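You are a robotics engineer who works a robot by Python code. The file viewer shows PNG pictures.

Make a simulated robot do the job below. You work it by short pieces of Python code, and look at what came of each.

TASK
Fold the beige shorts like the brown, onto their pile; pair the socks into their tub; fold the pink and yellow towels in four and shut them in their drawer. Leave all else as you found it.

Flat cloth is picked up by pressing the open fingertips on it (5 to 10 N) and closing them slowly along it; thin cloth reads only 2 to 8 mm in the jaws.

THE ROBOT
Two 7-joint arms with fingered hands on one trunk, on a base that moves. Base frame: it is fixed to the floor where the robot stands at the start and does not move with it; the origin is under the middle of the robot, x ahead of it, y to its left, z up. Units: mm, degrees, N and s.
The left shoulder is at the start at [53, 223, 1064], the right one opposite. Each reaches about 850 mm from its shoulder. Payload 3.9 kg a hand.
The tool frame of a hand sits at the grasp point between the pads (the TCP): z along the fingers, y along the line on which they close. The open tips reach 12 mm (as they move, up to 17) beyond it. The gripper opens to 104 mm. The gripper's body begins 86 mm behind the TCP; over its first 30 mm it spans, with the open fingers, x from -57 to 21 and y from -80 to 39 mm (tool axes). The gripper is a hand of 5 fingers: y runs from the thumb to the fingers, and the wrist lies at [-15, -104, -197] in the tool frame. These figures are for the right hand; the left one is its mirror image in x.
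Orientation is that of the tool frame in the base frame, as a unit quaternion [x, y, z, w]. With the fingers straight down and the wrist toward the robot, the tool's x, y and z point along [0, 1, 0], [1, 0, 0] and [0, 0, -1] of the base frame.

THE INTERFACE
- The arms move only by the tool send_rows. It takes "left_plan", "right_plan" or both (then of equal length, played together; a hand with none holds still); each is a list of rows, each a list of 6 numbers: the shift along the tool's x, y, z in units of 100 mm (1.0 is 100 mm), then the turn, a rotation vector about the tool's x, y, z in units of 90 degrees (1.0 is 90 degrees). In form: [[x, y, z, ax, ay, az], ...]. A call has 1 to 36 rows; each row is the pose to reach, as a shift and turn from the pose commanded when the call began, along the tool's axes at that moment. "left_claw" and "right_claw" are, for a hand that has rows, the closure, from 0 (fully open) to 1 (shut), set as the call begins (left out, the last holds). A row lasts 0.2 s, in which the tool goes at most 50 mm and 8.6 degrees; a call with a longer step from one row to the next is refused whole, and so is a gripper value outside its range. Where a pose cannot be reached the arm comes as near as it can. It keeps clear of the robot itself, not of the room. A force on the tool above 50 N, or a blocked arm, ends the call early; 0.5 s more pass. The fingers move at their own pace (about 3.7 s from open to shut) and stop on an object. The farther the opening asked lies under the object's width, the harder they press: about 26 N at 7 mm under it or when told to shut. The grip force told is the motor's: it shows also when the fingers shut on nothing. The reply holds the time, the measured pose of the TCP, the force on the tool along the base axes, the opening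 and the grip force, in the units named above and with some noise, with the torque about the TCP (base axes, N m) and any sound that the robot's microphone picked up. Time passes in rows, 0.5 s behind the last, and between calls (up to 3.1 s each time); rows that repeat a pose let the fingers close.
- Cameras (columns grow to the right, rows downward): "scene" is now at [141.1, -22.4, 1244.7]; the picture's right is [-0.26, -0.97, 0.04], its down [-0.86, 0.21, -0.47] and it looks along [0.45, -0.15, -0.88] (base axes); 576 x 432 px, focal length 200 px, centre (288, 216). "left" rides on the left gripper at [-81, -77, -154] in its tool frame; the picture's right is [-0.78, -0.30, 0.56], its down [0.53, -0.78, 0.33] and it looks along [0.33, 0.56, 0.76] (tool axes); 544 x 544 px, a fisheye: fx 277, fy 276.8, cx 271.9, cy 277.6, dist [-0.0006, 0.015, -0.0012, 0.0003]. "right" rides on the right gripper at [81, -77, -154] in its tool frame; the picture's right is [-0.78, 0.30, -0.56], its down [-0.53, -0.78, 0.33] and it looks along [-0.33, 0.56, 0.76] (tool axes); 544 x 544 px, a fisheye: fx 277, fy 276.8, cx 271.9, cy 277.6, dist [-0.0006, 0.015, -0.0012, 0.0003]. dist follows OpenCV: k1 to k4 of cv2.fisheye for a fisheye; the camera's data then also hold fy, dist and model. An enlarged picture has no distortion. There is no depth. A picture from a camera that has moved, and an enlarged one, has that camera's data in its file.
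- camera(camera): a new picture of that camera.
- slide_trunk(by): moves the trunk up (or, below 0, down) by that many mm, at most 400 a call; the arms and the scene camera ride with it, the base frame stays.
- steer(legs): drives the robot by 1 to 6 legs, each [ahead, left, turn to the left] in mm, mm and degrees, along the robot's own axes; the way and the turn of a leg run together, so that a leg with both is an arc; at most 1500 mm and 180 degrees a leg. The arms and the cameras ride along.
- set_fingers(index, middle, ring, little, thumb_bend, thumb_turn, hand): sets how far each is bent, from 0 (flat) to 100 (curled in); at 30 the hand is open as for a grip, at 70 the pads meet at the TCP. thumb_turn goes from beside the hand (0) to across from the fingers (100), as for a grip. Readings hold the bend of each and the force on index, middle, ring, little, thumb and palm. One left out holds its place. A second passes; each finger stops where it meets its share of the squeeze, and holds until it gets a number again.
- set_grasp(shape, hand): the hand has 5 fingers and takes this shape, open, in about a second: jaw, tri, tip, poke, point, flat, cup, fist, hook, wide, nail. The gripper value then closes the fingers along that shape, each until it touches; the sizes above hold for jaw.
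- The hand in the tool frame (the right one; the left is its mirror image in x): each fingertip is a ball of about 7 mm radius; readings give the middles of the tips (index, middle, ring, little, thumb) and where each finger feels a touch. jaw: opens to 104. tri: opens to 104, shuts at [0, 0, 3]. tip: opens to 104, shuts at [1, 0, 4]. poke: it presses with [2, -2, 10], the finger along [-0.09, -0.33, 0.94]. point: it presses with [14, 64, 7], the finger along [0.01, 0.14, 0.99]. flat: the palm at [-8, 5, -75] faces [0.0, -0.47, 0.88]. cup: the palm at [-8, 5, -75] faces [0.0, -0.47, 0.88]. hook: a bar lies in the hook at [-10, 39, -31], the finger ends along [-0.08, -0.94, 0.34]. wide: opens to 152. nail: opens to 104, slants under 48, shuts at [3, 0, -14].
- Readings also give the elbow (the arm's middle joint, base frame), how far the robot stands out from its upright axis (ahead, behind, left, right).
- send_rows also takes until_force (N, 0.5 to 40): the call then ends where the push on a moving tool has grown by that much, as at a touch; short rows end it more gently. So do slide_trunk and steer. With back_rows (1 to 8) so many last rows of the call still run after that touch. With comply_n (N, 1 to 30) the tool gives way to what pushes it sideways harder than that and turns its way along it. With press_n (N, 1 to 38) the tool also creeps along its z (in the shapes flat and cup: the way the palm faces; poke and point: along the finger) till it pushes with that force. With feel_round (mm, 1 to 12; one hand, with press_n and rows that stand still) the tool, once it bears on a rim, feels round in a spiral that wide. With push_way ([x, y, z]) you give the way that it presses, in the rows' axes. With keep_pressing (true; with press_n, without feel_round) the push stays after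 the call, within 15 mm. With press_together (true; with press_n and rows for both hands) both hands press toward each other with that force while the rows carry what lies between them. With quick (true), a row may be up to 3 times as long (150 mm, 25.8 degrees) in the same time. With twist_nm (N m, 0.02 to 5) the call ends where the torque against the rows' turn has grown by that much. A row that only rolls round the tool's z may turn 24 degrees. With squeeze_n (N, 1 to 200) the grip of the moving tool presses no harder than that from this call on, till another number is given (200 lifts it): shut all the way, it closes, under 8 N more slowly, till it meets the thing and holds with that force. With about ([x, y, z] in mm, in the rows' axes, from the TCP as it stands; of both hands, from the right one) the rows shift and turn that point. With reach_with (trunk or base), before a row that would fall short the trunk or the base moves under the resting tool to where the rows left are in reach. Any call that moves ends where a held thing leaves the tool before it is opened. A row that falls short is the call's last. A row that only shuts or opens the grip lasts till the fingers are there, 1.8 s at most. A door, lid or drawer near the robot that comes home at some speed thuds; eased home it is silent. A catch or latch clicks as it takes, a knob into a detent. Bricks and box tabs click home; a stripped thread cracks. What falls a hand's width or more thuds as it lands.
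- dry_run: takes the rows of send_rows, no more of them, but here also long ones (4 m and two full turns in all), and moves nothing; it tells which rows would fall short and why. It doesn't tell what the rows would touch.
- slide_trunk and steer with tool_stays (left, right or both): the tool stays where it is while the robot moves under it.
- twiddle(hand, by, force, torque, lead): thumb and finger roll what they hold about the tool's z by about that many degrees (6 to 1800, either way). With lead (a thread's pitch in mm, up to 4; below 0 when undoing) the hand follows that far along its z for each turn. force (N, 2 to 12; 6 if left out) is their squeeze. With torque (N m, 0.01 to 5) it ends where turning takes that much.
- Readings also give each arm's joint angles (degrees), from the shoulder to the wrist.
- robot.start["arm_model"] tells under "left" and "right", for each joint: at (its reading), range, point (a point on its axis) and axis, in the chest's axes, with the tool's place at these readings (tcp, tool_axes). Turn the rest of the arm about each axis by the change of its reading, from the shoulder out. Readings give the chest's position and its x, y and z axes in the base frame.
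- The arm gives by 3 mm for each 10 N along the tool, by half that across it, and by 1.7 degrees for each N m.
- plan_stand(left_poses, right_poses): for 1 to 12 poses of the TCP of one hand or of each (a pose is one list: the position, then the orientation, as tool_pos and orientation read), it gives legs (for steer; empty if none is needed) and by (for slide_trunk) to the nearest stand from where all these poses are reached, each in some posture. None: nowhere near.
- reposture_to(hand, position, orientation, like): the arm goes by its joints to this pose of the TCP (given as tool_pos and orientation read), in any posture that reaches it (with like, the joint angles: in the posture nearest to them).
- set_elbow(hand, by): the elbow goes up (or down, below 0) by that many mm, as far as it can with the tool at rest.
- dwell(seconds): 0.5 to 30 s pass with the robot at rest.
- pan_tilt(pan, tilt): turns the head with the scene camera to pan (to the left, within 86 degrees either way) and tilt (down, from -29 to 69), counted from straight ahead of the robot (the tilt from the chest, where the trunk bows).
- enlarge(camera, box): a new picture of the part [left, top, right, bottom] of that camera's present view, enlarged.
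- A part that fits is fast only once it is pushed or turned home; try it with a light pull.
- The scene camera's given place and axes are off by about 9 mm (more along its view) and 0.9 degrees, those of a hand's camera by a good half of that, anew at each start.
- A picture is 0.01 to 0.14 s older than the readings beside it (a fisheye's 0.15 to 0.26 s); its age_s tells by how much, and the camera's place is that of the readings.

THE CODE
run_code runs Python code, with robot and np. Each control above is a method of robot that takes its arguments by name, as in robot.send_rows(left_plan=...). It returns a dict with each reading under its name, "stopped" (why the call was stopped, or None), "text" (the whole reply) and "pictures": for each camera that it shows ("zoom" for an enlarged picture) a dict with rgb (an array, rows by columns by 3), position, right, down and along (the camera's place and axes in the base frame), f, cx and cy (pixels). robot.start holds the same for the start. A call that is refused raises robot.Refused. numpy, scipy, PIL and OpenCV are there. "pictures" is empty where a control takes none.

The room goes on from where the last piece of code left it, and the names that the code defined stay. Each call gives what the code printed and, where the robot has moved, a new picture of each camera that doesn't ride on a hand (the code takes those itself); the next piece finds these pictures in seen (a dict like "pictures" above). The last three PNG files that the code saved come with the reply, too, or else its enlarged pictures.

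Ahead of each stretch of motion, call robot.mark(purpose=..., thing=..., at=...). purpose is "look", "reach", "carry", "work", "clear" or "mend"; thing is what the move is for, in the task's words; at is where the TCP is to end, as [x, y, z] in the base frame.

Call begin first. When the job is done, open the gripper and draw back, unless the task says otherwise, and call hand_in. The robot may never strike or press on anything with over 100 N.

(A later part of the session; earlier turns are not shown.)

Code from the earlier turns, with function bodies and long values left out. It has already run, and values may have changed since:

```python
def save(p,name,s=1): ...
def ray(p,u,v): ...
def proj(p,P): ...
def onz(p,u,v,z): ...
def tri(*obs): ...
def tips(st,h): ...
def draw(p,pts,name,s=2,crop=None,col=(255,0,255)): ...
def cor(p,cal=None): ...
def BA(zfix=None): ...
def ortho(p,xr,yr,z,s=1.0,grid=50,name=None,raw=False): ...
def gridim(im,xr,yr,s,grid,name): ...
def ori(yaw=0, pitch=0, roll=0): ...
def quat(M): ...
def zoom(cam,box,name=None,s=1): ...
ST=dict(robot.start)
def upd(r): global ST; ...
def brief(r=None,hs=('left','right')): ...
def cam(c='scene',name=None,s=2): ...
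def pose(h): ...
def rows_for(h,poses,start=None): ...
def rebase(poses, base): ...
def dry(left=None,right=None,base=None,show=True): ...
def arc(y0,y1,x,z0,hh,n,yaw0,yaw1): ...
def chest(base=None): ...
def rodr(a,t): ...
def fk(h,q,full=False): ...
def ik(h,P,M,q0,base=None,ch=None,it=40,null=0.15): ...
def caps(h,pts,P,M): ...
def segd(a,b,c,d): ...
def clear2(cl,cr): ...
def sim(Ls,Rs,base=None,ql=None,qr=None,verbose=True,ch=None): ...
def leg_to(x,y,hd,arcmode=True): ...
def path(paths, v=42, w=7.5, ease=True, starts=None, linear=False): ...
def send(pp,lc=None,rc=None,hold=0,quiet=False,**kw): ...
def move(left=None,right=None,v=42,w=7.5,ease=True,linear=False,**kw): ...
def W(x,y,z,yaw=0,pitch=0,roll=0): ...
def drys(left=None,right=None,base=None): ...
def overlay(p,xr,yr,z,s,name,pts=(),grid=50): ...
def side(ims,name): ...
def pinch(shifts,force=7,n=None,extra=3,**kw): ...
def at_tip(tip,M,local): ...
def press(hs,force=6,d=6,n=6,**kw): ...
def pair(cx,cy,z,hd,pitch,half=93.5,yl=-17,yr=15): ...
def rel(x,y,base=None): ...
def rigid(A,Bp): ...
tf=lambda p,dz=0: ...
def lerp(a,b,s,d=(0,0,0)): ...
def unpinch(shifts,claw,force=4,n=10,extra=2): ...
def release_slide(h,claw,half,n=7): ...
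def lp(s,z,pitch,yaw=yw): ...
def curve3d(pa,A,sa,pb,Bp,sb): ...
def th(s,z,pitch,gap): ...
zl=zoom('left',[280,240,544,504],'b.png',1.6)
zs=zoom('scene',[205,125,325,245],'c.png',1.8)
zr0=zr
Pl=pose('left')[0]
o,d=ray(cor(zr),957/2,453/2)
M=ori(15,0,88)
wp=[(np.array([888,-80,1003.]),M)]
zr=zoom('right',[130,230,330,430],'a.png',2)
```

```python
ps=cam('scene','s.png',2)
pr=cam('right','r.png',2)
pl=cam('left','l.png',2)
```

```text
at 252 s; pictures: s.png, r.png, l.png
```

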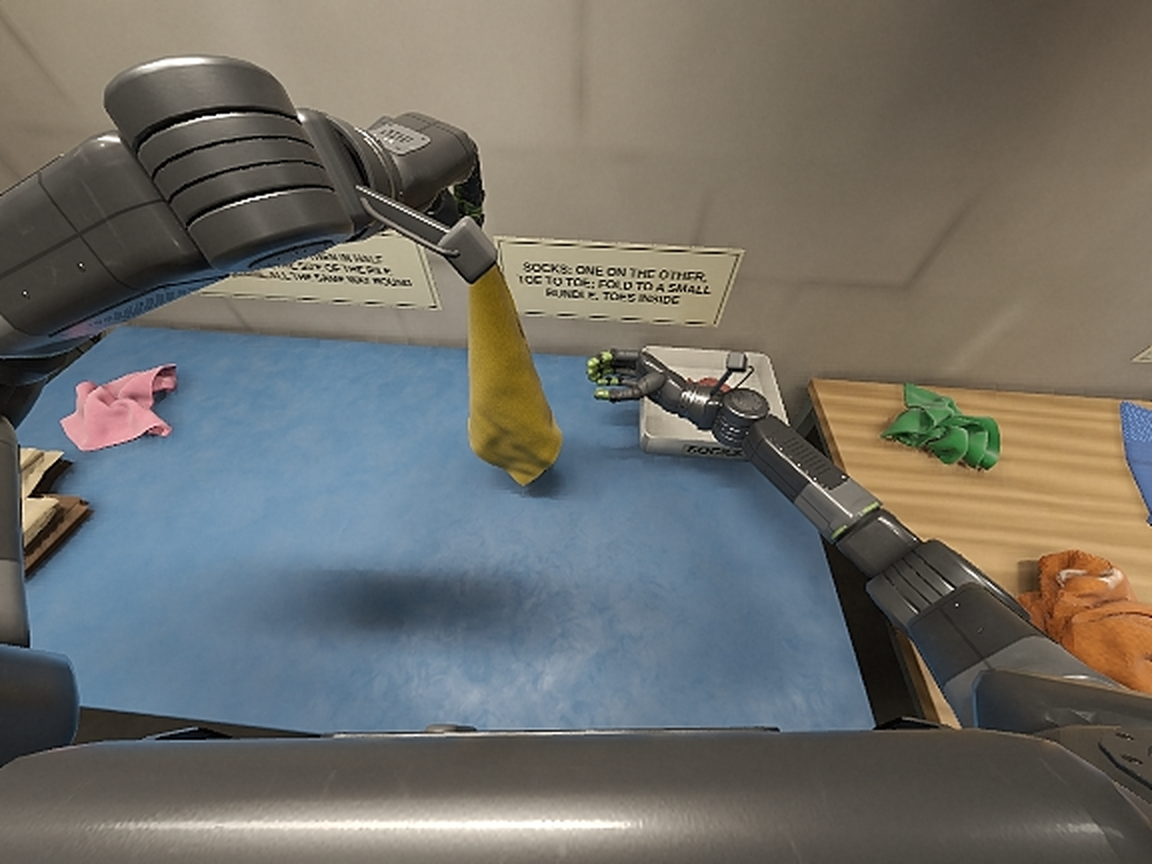

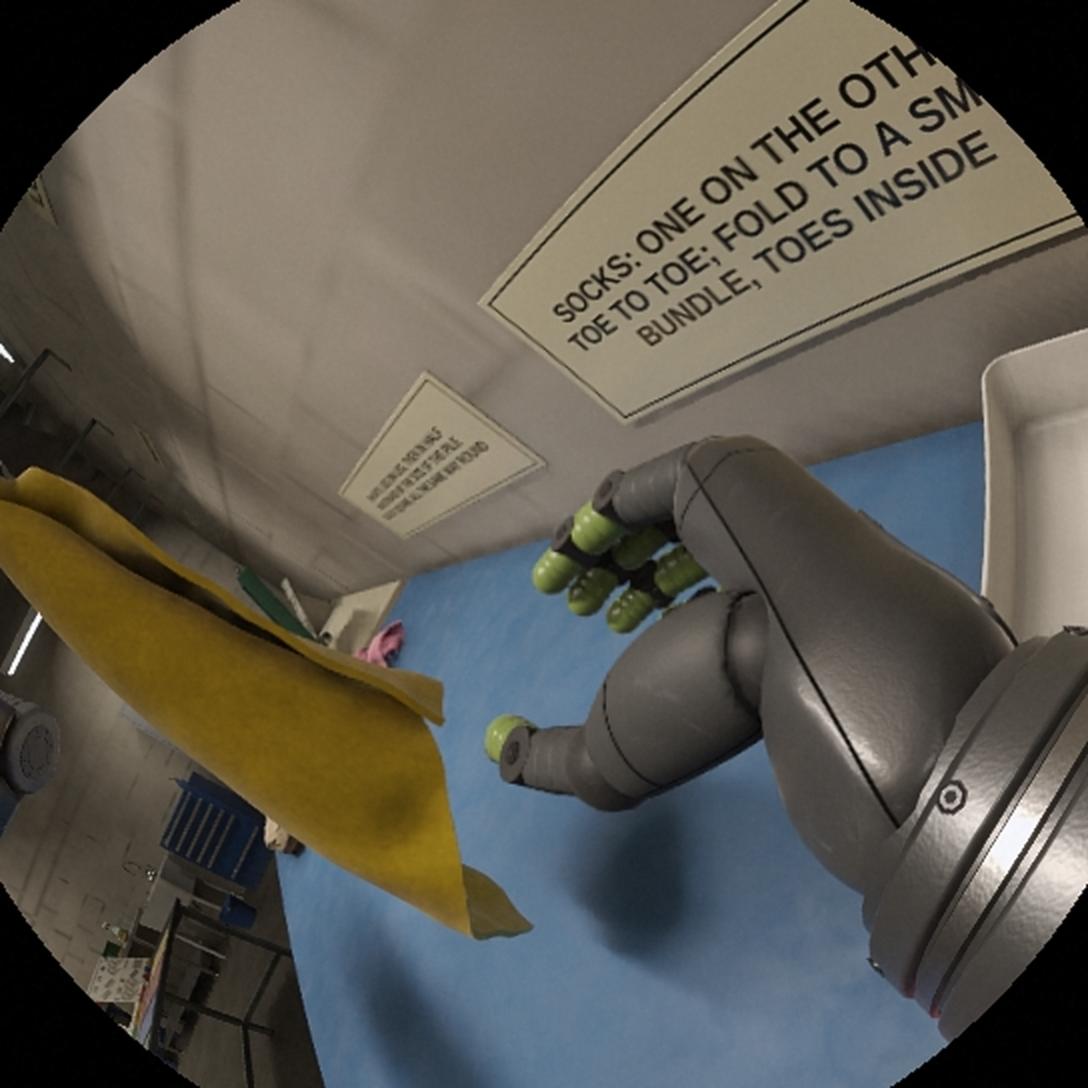

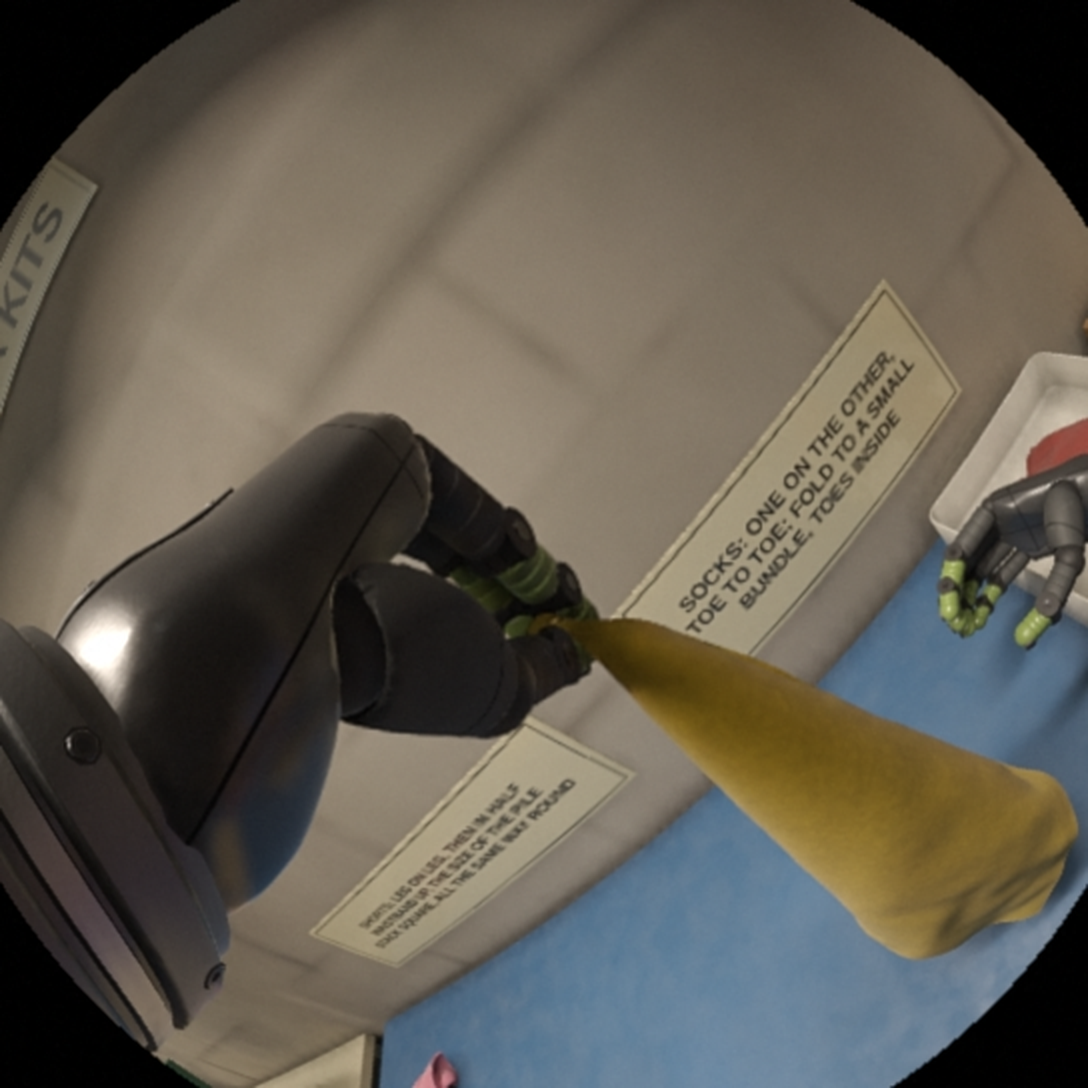

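```python
z1=zoom('right',[140,270,300,430],'z1.png',2)
save(zr,'zr.png',2); save(zr0,'zr0.png',2)
print(z1['rgb'].shape, zr['rgb'].shape)
print(tri((cor(zr0),957/2,453/2),(cor(zr),553/2,618/2)))
print(cor(zr0)['position'],cor(zr)['position'],cor(z1)['position'])
print(pose('right')[0],tips(ST,'right').round())
```

```text
(544, 544, 3) (544, 544, 3)
(array([853.7,   7.3, 991.4]), [2.0, 2.0])
[ 712.42566722 -317.76569818 1124.15846288] [ 851.33890217 -240.72983911 1089.69545145] [ 851.44595208 -240.82771168 1089.79228347]
[ 887.8  -79.  1003.2] [[ 916.  -67. 1009.]
 [ 915.  -68.  992.]
 [ 917.  -72.  976.]
 [ 923.  -84.  962.]
 [ 857.  -84. 1003.]]
at 252 s; pictures: z1.png, zr.png, zr0.png
```

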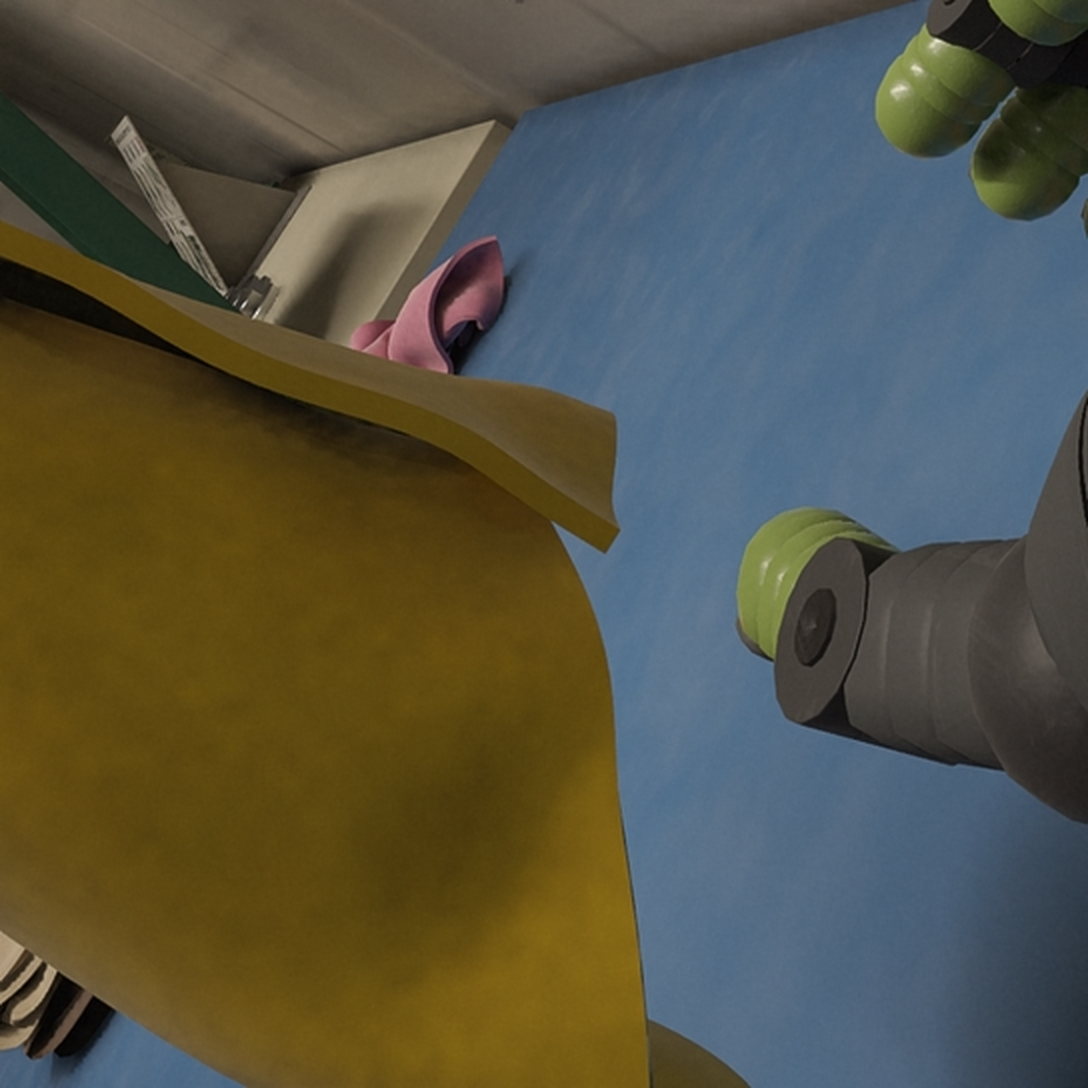

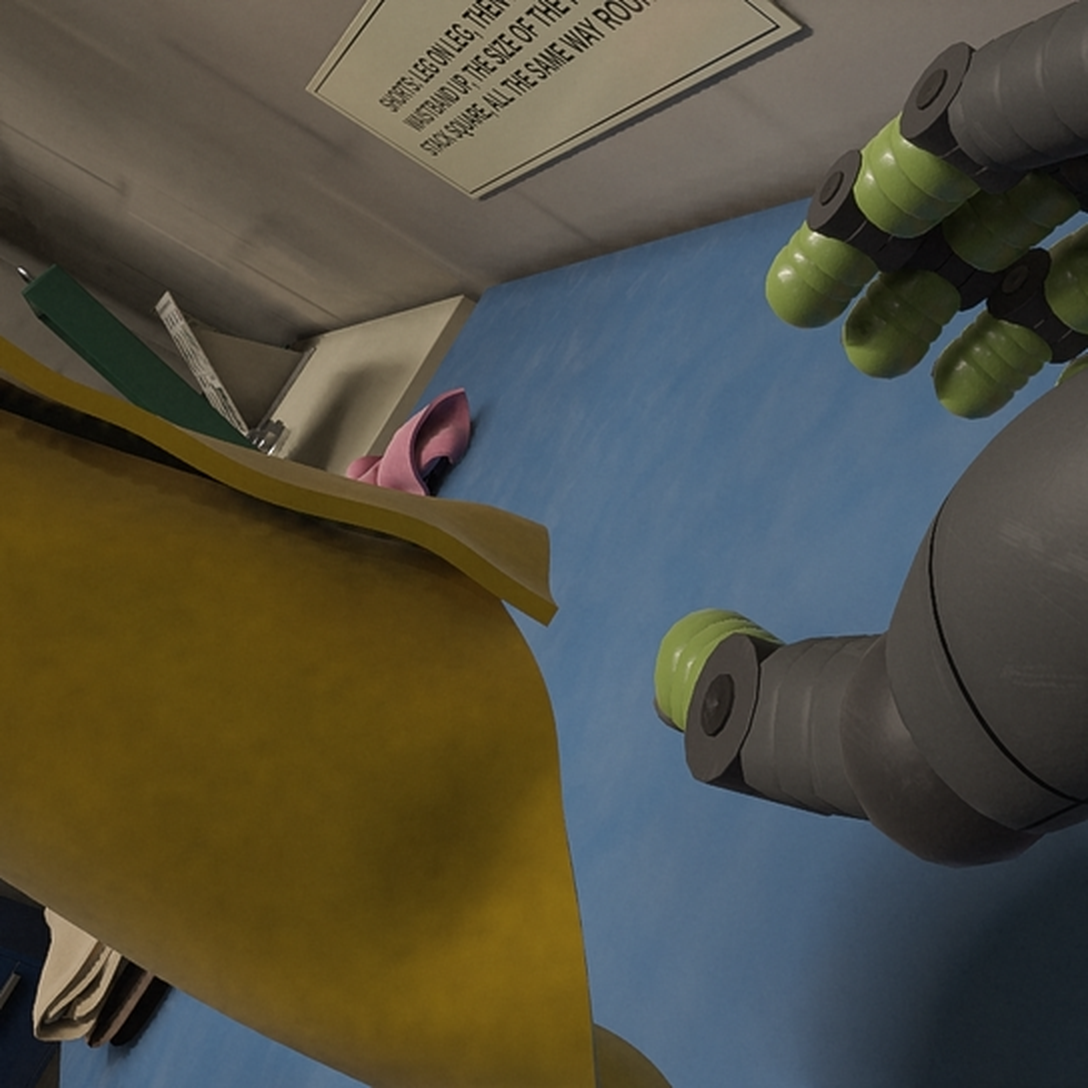

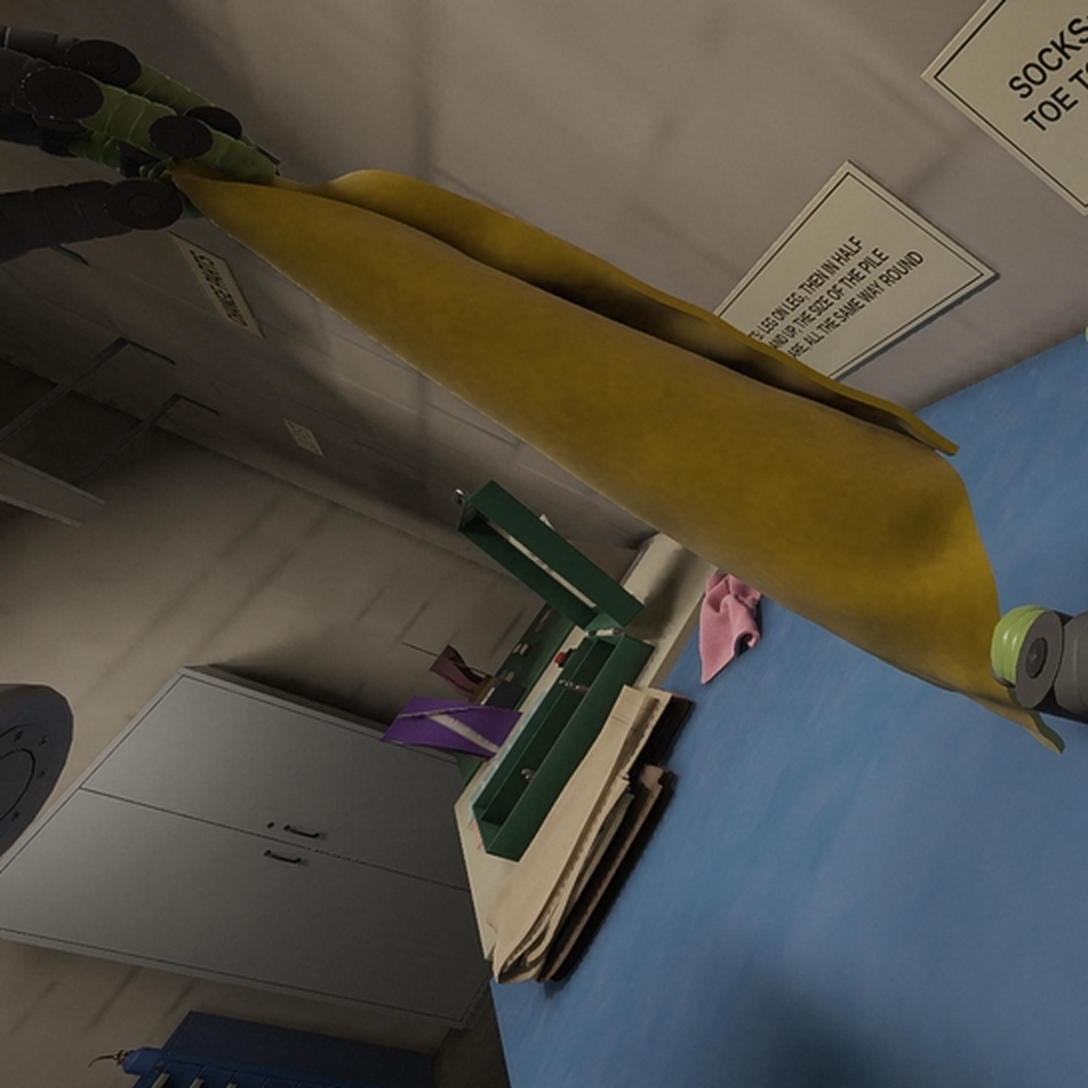

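```python
M=ori(12,0,88)
thumb_local=np.array([0,-23.5,6.])
A=at_tip([842,-2,1009],M,thumb_local)
B=at_tip([852,35,1009],M,thumb_local)
print(A[0],B[0])
drys(right=[A,B])
robot.mark(purpose='reach',thing='second corner of the yellow towel',at=B[0].round().tolist())
r=move(right=[A],v=25,rc=0.7)
print(tips(ST,'right').round())
z2=zoom('right',[150,230,350,430],'z2.png',2)
ps=zoom('scene',[200,130,360,260],'s.png',2)
```

```text
[ 866.23317884   -2.9793857  1009.20939698] [ 876.23317884   34.0206143  1009.20939698]
every row is in reach
t 253.0 stopped None base [361.1, -82.1, 6.0] chest [334.3, -86.0, 1262.8]
  right [867.7, -3.3, 1009.4] F [0.2, 0.1, 1.2] gap 33.0 grip 0.0 ff [0.1, 0.0, 0.0, 0.0, 0.0, 0.0] q [33, 28, -50, 85, 131, -20, -1]
   ["right joints allow a turn about the tool's z of: [150.0, -80.0]"]
[[ 888.    4. 1015.]
 [ 889.    5.  998.]
 [ 891.    0.  983.]
 [ 894.  -11.  966.]
 [ 846.   -6. 1009.]]
at 253 s; pictures: scene, z2.png, s.png
```

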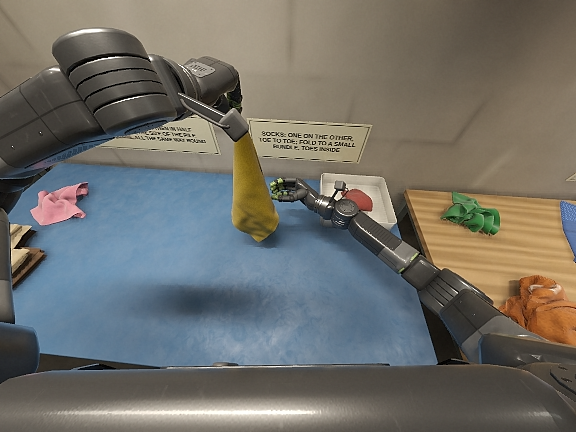

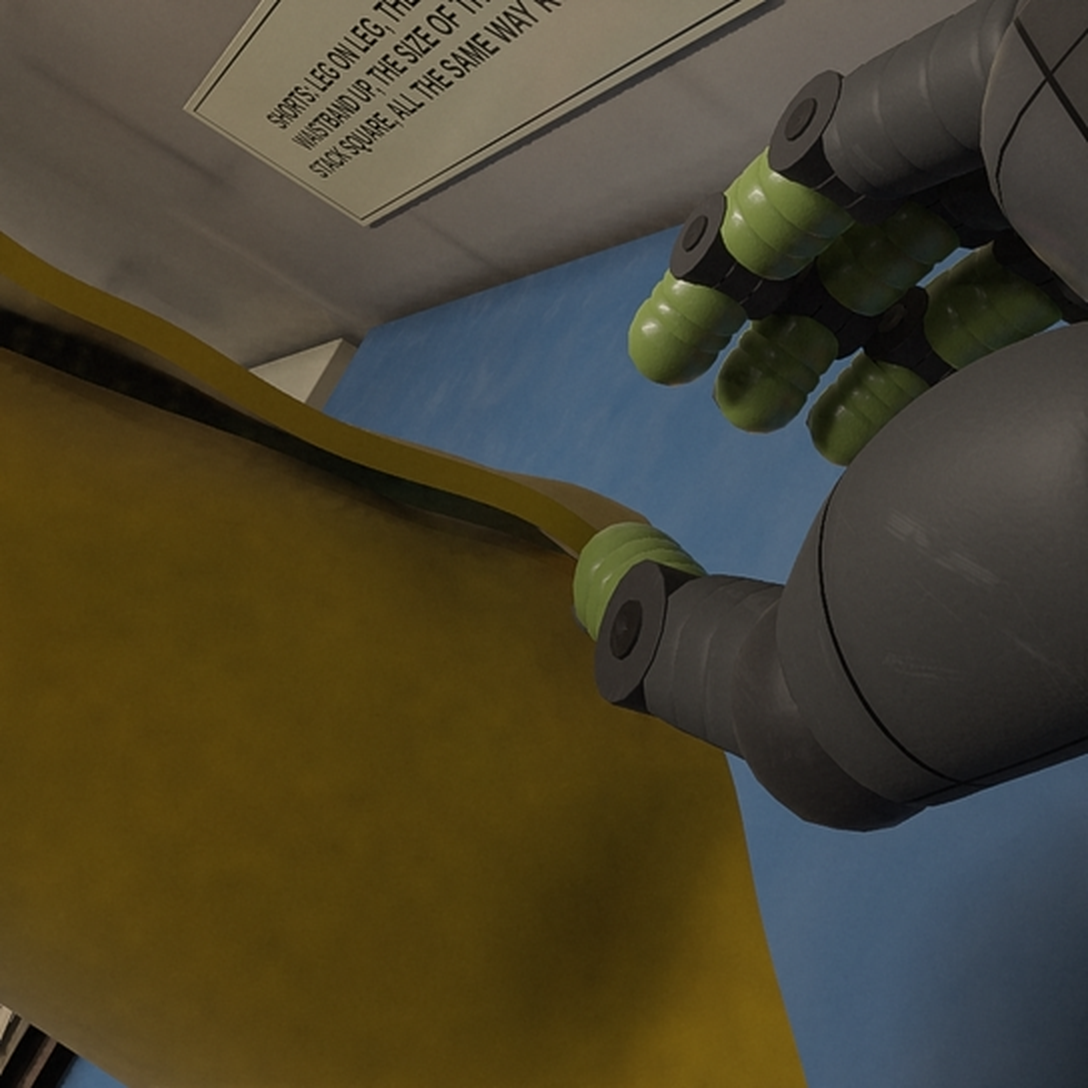

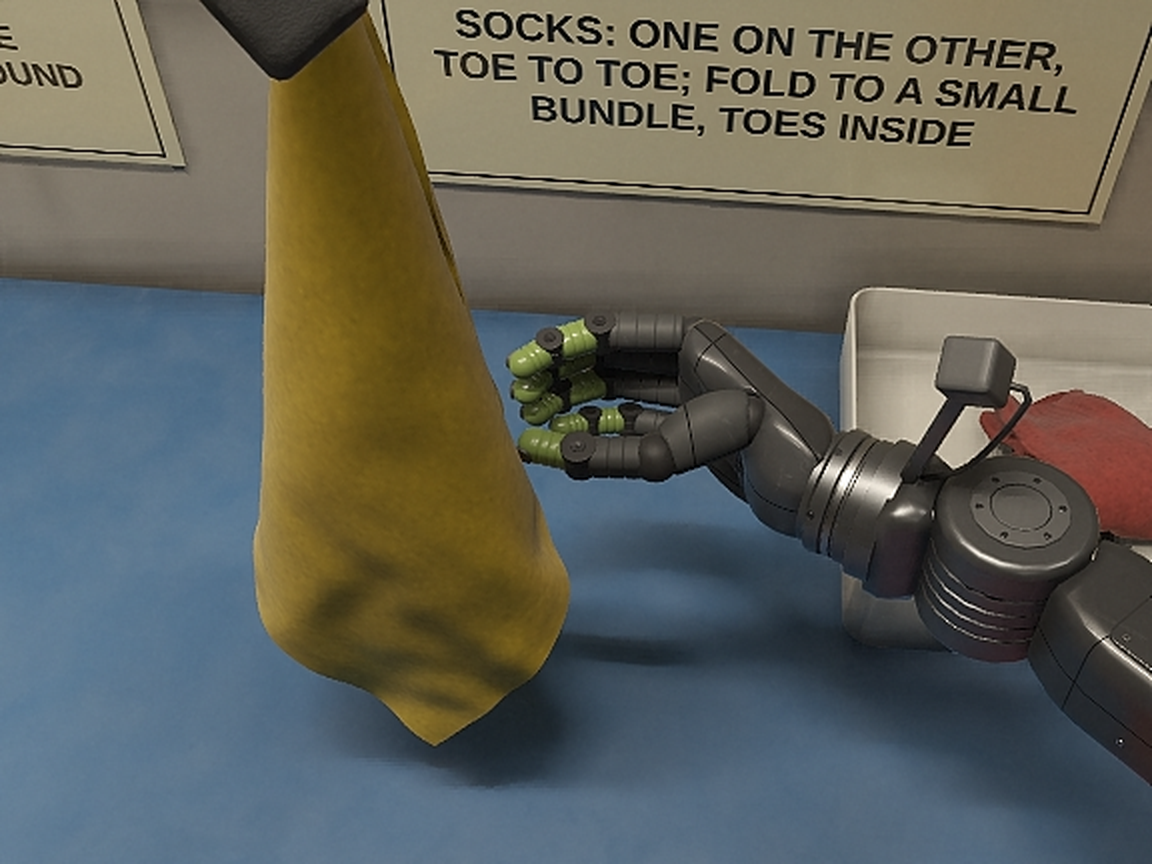

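```python
print(tri((cor(zr0),903/2,424/2),(cor(z1),420/2,437/2),(cor(z2),535/2,525/2)))
print(tri((cor(zr0),955/2,455/2),(cor(z1),605/2,552/2)))
for X in [(854,7,991),(846,-6,1009),(852,35,1009),(848,15,1009)]:
    print(X,proj(cor(z2),np.array(X,float))*2, proj(cor(z1),np.array(X,float))*2, proj(cor(zr0),np.array(X,float))*2)
# inner edge polyline in z2
poly=[(0,280),(100,328),(200,380),(260,418),(330,450),(420,485),(490,505),(535,525),(580,555)]
ptsA=[(700,318),(750,350),(800,378),(850,400),(900,422),(930,440)]
print(curve3d(zr0,ptsA,2,z2,poly,2))
```

```text
(array([ 851.7,    5.6, 1023.8]), [3.8, 4.0, 0.2])
(array([8.495e+02, 6.000e-01, 9.934e+02]), [0.8, 0.8])
(854, 7, 991) [709.24063653 610.04984276] [622.65700929 527.75095042] [954.42465092 450.80251416]
(846, -6, 1009) [637.64318268 616.38613376] [525.32537903 541.0367457 ] [929.70129303 441.24709947]
(852, 35, 1009) [531.76865986 558.35560443] [476.48069662 468.35908454] [894.92030011 446.08610714]
(848, 15, 1009) [575.23191182 590.53483135] [495.01659644 507.35507184] [910.13192134 445.81689713]
(700, 318) (array([ 849.2,   21.5, 1106.8]), [7.7, 7.7])
(750, 350) (array([ 847.1,   14. , 1091.5]), [0.1, 0.1])
(800, 378) (array([ 847.5,   12.8, 1068.1]), [0.0, 0.0])
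(850, 400) (array([ 848.3,    6.6, 1046. ]), [0.0, 0.0])
(900, 422) (array([ 851.9,    6.9, 1021.1]), [0.0, 0.0])
(930, 440) (array([ 855.7,   20.4, 1003.7]), [4.3, 4.3])
[(array([ 849.2,   21.5, 1106.8]), [7.7, 7.7]), (array([ 847.1,   14. , 1091.5]), [0.1, 0.1]), (array([ 847.5,   12.8, 1068.1]), [0.0, 0.0]), (array([ 848.3,    6.6, 1046. ]), [0.0, 0.0]), (array([ 851.9,    6.9, 1021.1]), [0.0, 0.0]), (array([ 855.7,   20.4, 1003.7]), [4.3, 4.3])]
at 253 s; pictures: none, as the robot has not moved
```

```python
thumb_local=np.array(ST['right_fingertips'][4]); print(thumb_local)
M=ori(10,0,88)
wps=[at_tip(t,M,thumb_local) for t in ([838,-3,1011],[840,12,1012],[847,27,1012])]
robot.mark(purpose='reach',thing='second corner of the yellow towel',at=wps[-1][0].round().tolist())
r=move(right=wps,v=9)
print(tips(ST,'right').round())
z3=zoom('right',[170,230,370,430],'z3.png',2)
ps=zoom('scene',[220,150,330,250],'s.png',2)
```

```text
[ -0.2 -21.4   1.7]
t 254.9 stopped None base [361.1, -82.1, 6.0] chest [334.3, -85.8, 1262.8]
  right [868.3, 29.5, 1011.9] F [0.0, 0.2, 1.2] gap 31.1 grip 0.0 ff [0.0, 0.1, 0.0, 0.1, 0.0, 0.0] q [36, 25, -55, 85, 128, -12, 3]
   ["right joints allow a turn about the tool's z of: [150.0, -80.0]"]
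[[ 890.   38. 1018.]
 [ 890.   37. 1001.]
 [ 891.   32.  985.]
 [ 894.   20.  969.]
 [ 845.   29. 1012.]]
at 255 s; pictures: scene, z3.png, s.png
```

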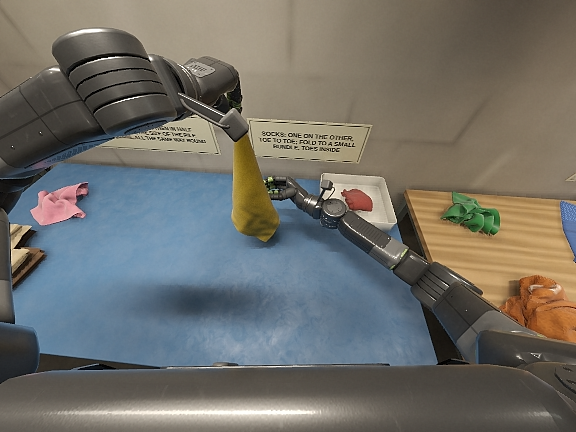

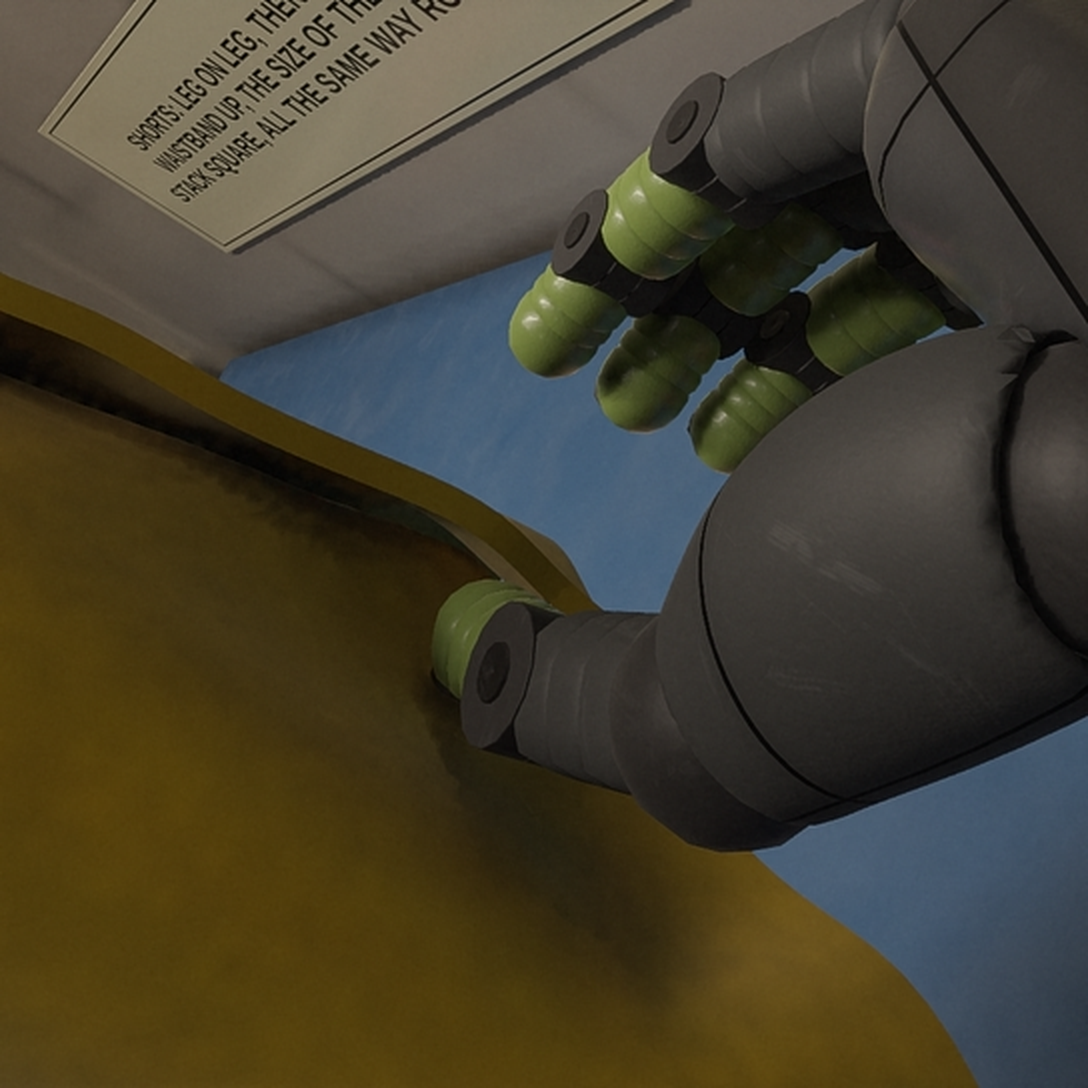

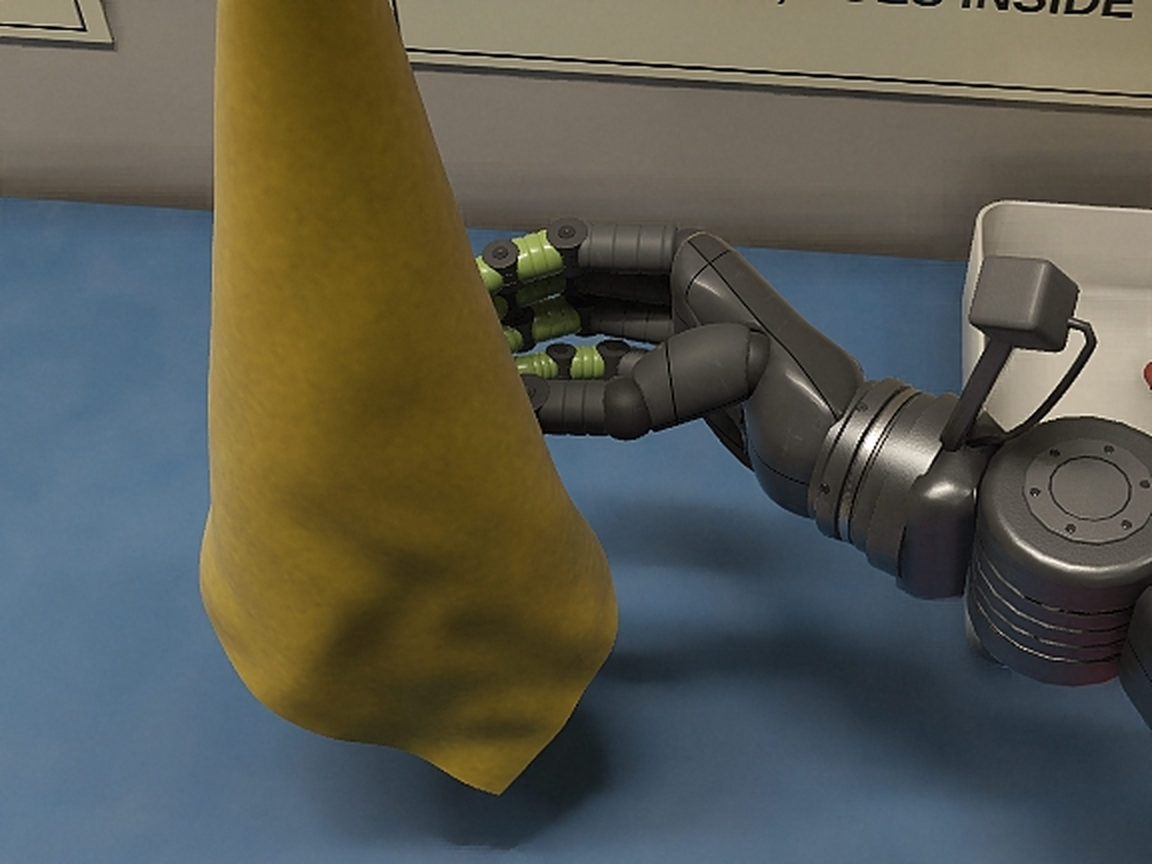

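```python
for nm,p,uv in[('z2',z2,(535,525)),('z3',z3,(440,515)),('z3b',z3,(455,520)),('z3c',z3,(430,508))]:
    o,d=ray(cor(p),uv[0]/2,uv[1]/2)
    print(nm,[(o+d*(z-o[2])/d[2]).round(1) for z in(1020,1024,1028)])
pr=cam('right','r.png',2)
z4=zoom('right',[230,300,310,380],'z4.png',2)
```

```text
z2 [array([ 853.3,   14. , 1020. ]), array([ 851.6,    4.6, 1024. ]), array([ 850. ,   -4.9, 1028. ])]
z3 [array([ 858.4,   46.8, 1020. ]), array([ 856.3,   38. , 1024. ]), array([ 854.2,   29.2, 1028. ])]
z3b [array([ 857.6,   41.3, 1020. ]), array([ 855.5,   32.8, 1024. ]), array([ 853.5,   24.2, 1028. ])]
z3c [array([ 859.6,   51.2, 1020. ]), array([ 857.4,   42.2, 1024. ]), array([ 855.3,   33.1, 1028. ])]
at 257 s; pictures: r.png, z4.png
```

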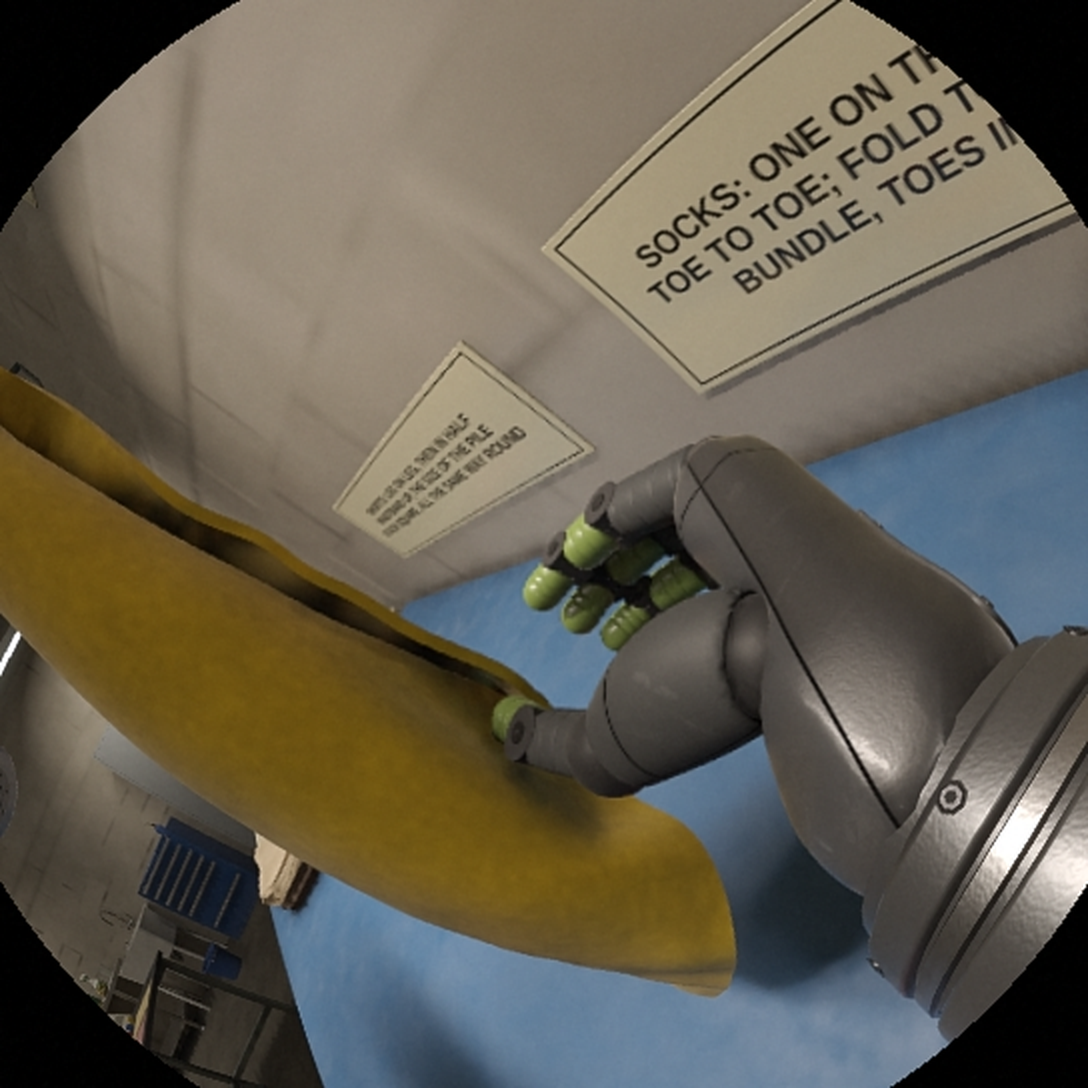

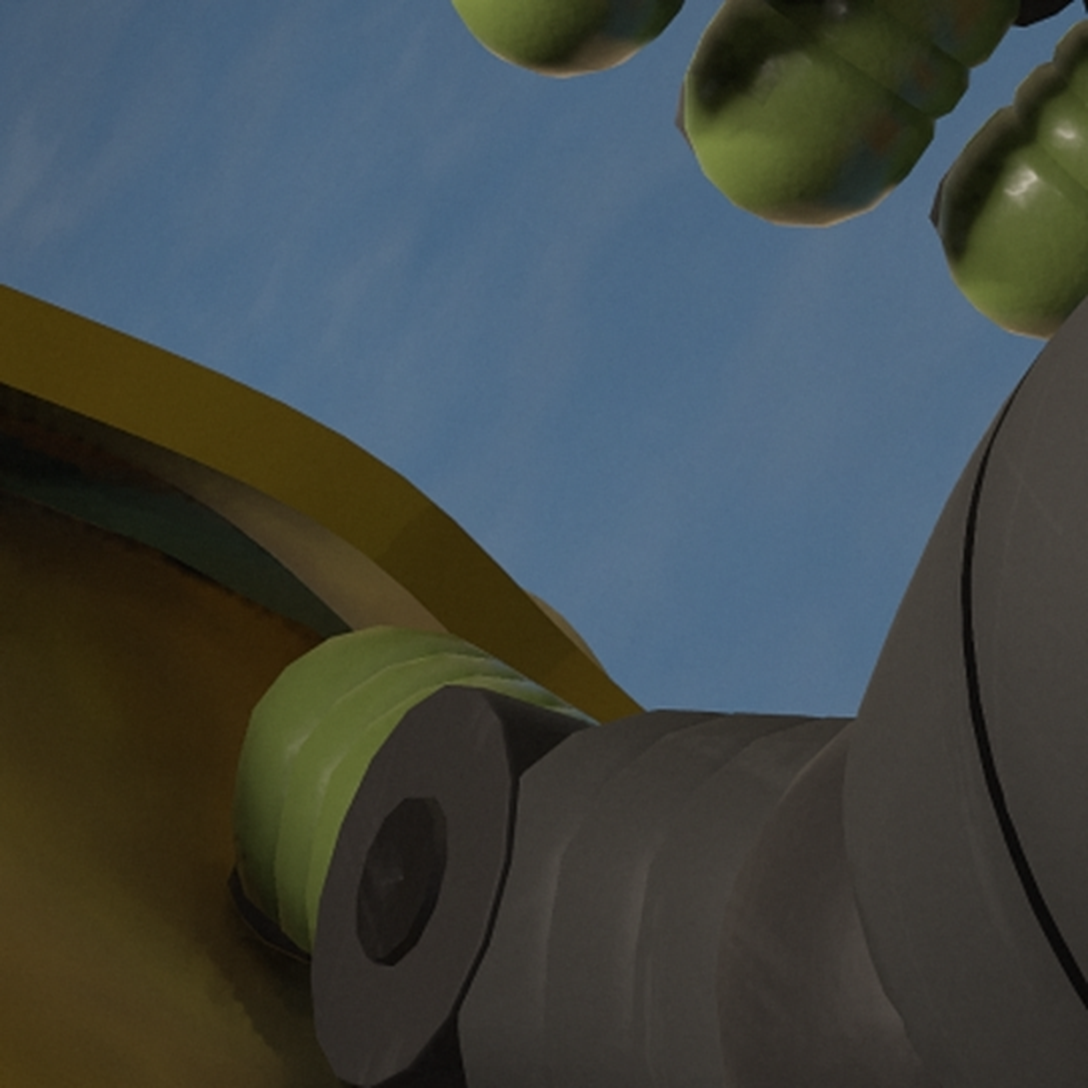

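```python
thumb_local=np.array(ST['right_fingertips'][4])
M=ori(8,0,88)
wps=[at_tip(t,M,thumb_local) for t in ([841,32,1035],[839,35,1065])]
print(sim([pose('left')]*2,wps))
robot.mark(purpose='mend',thing='second corner of the yellow towel',at=wps[-1][0].round().tolist())
r=move(right=wps,v=12,hold=2)
print(tips(ST,'right').round())
z5=zoom('right',[170,230,390,450],'z5.png',2)
ps=zoom('scene',[208,140,341,240],'s.png',2)
```

```text
0 l e0 q[95, 43, -70, 129, 43, -83, 56] el[574, 378, 1291] r e0 q[30, 21, -44, 90, 92, -17, 33] el[574, -390, 1002]  clr 194
1 l e0 q[96, 44, -71, 129, 43, -82, 56] el[573, 379, 1295] r e0 q[33, 23, -46, 94, 79, -16, 50] el[587, -399, 1014]  clr 170
(np.float64(0.0), np.float64(15.2), np.float64(170.0))
t 259.4 stopped None base [361.1, -82.1, 6.0] chest [334.4, -85.9, 1262.8]
  right [862.3, 34.7, 1065.0] F [0.2, 0.2, 1.0] gap 31.1 grip 0.1 ff [0.0, 0.0, 0.0, 0.0, 0.0, 0.0] q [49, 32, -71, 94, 131, 2, 14]
   ['left_mean force: [-0.62, 0.4, -0.38]', 'right_mean force: [0.22, 0.3, 0.97]', "right joints allow a turn about the tool's z of: [160.0, -110.0]"]
[[ 884.   42. 1071.]
 [ 884.   42. 1054.]
 [ 885.   37. 1038.]
 [ 888.   25. 1022.]
 [ 839.   35. 1065.]]
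at 260 s; pictures: scene, z5.png, s.png
```

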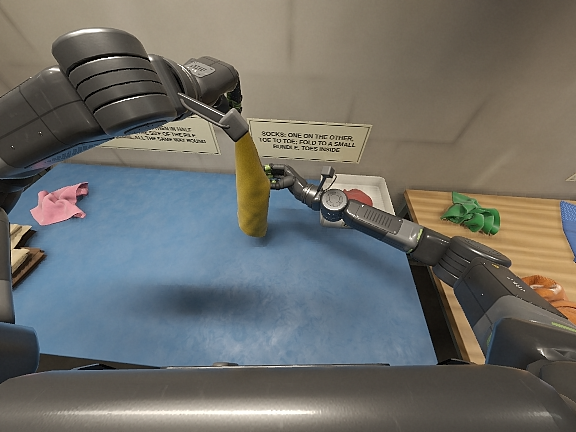

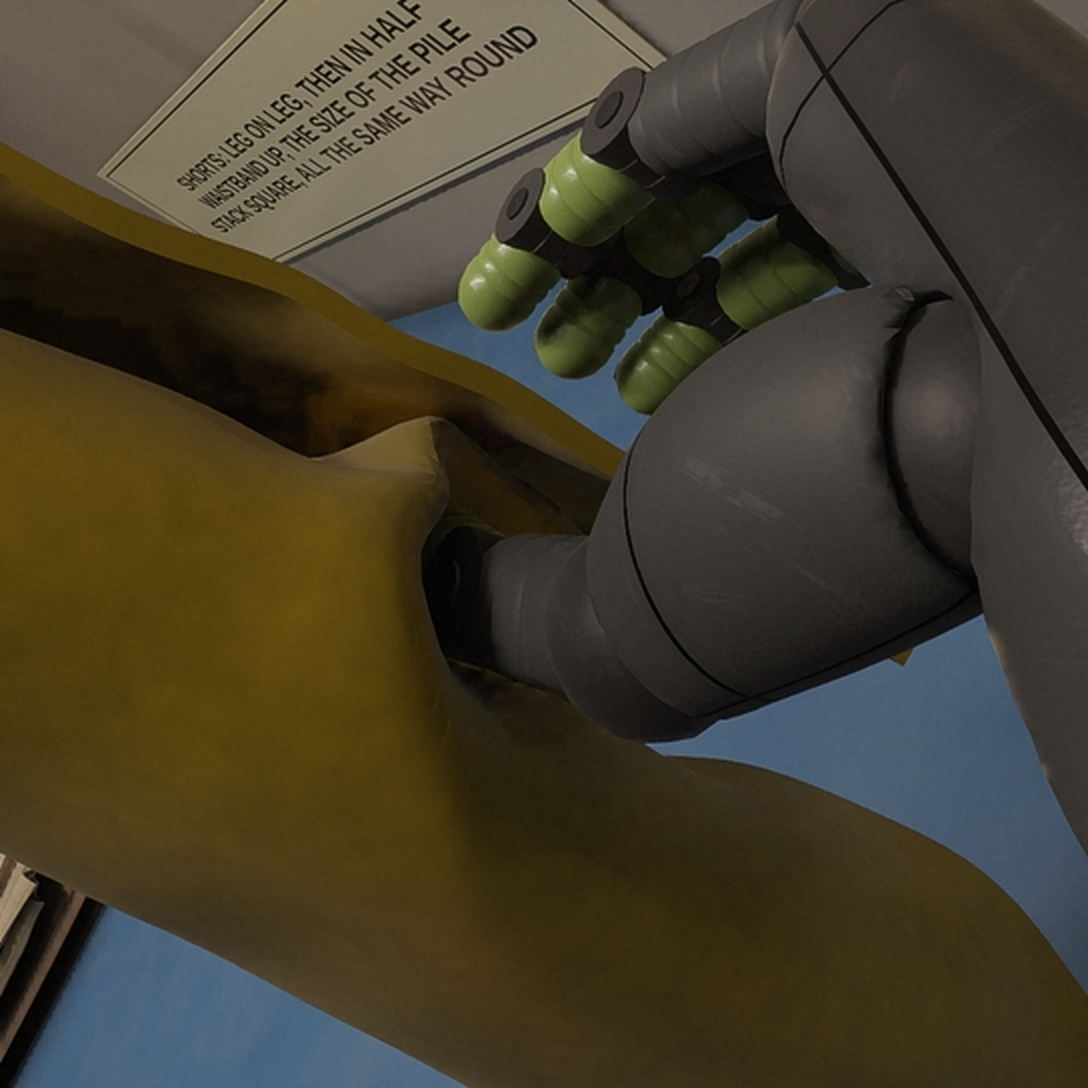

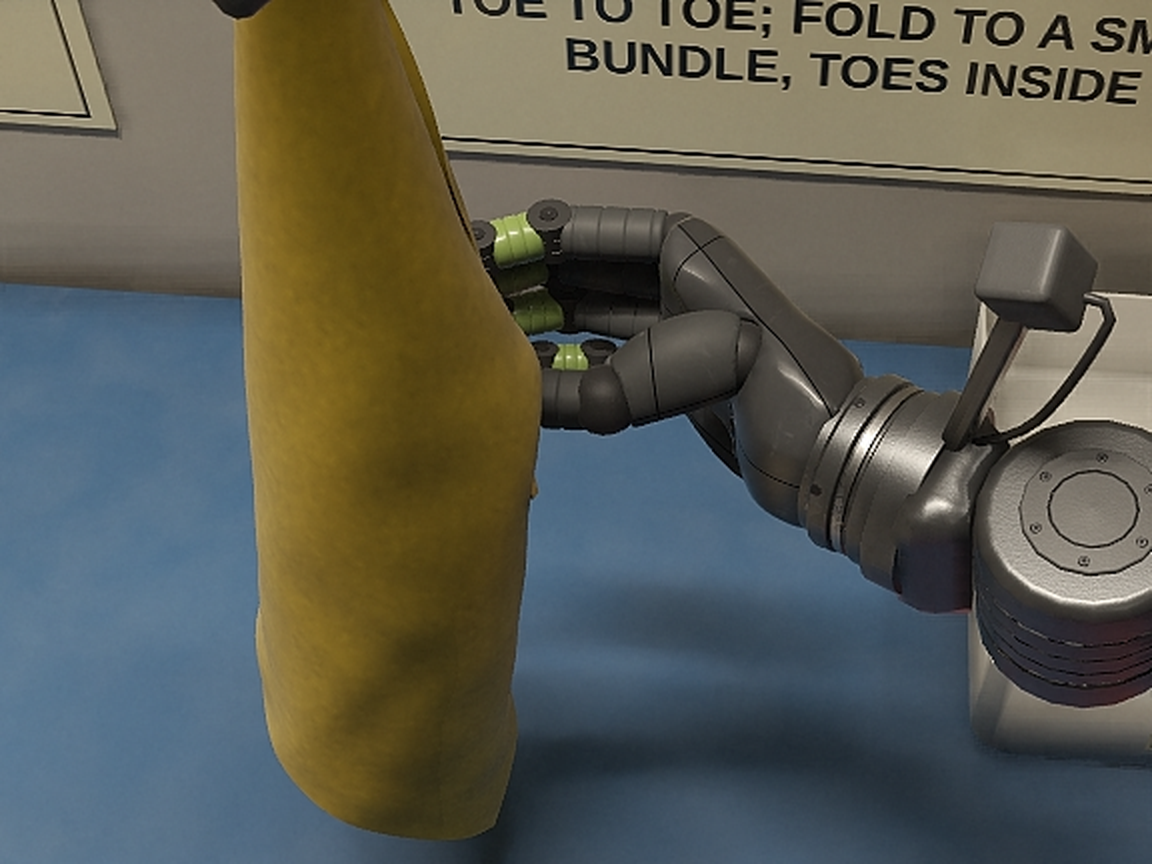

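```python
pr=cam('right','r.png',2)
pl=zoom('left',[300,260,544,504],'l.png',2)
z6=zoom('right',[290,300,410,420],'z6.png',2)
print(tri((cor(z5),903/2,664/2),(cor(ps),535/2,492/2)))
```

```text
(array([854.3,  10.5, 994.7]), [2.4, 2.4])
at 260 s; pictures: r.png, l.png, z6.png
```

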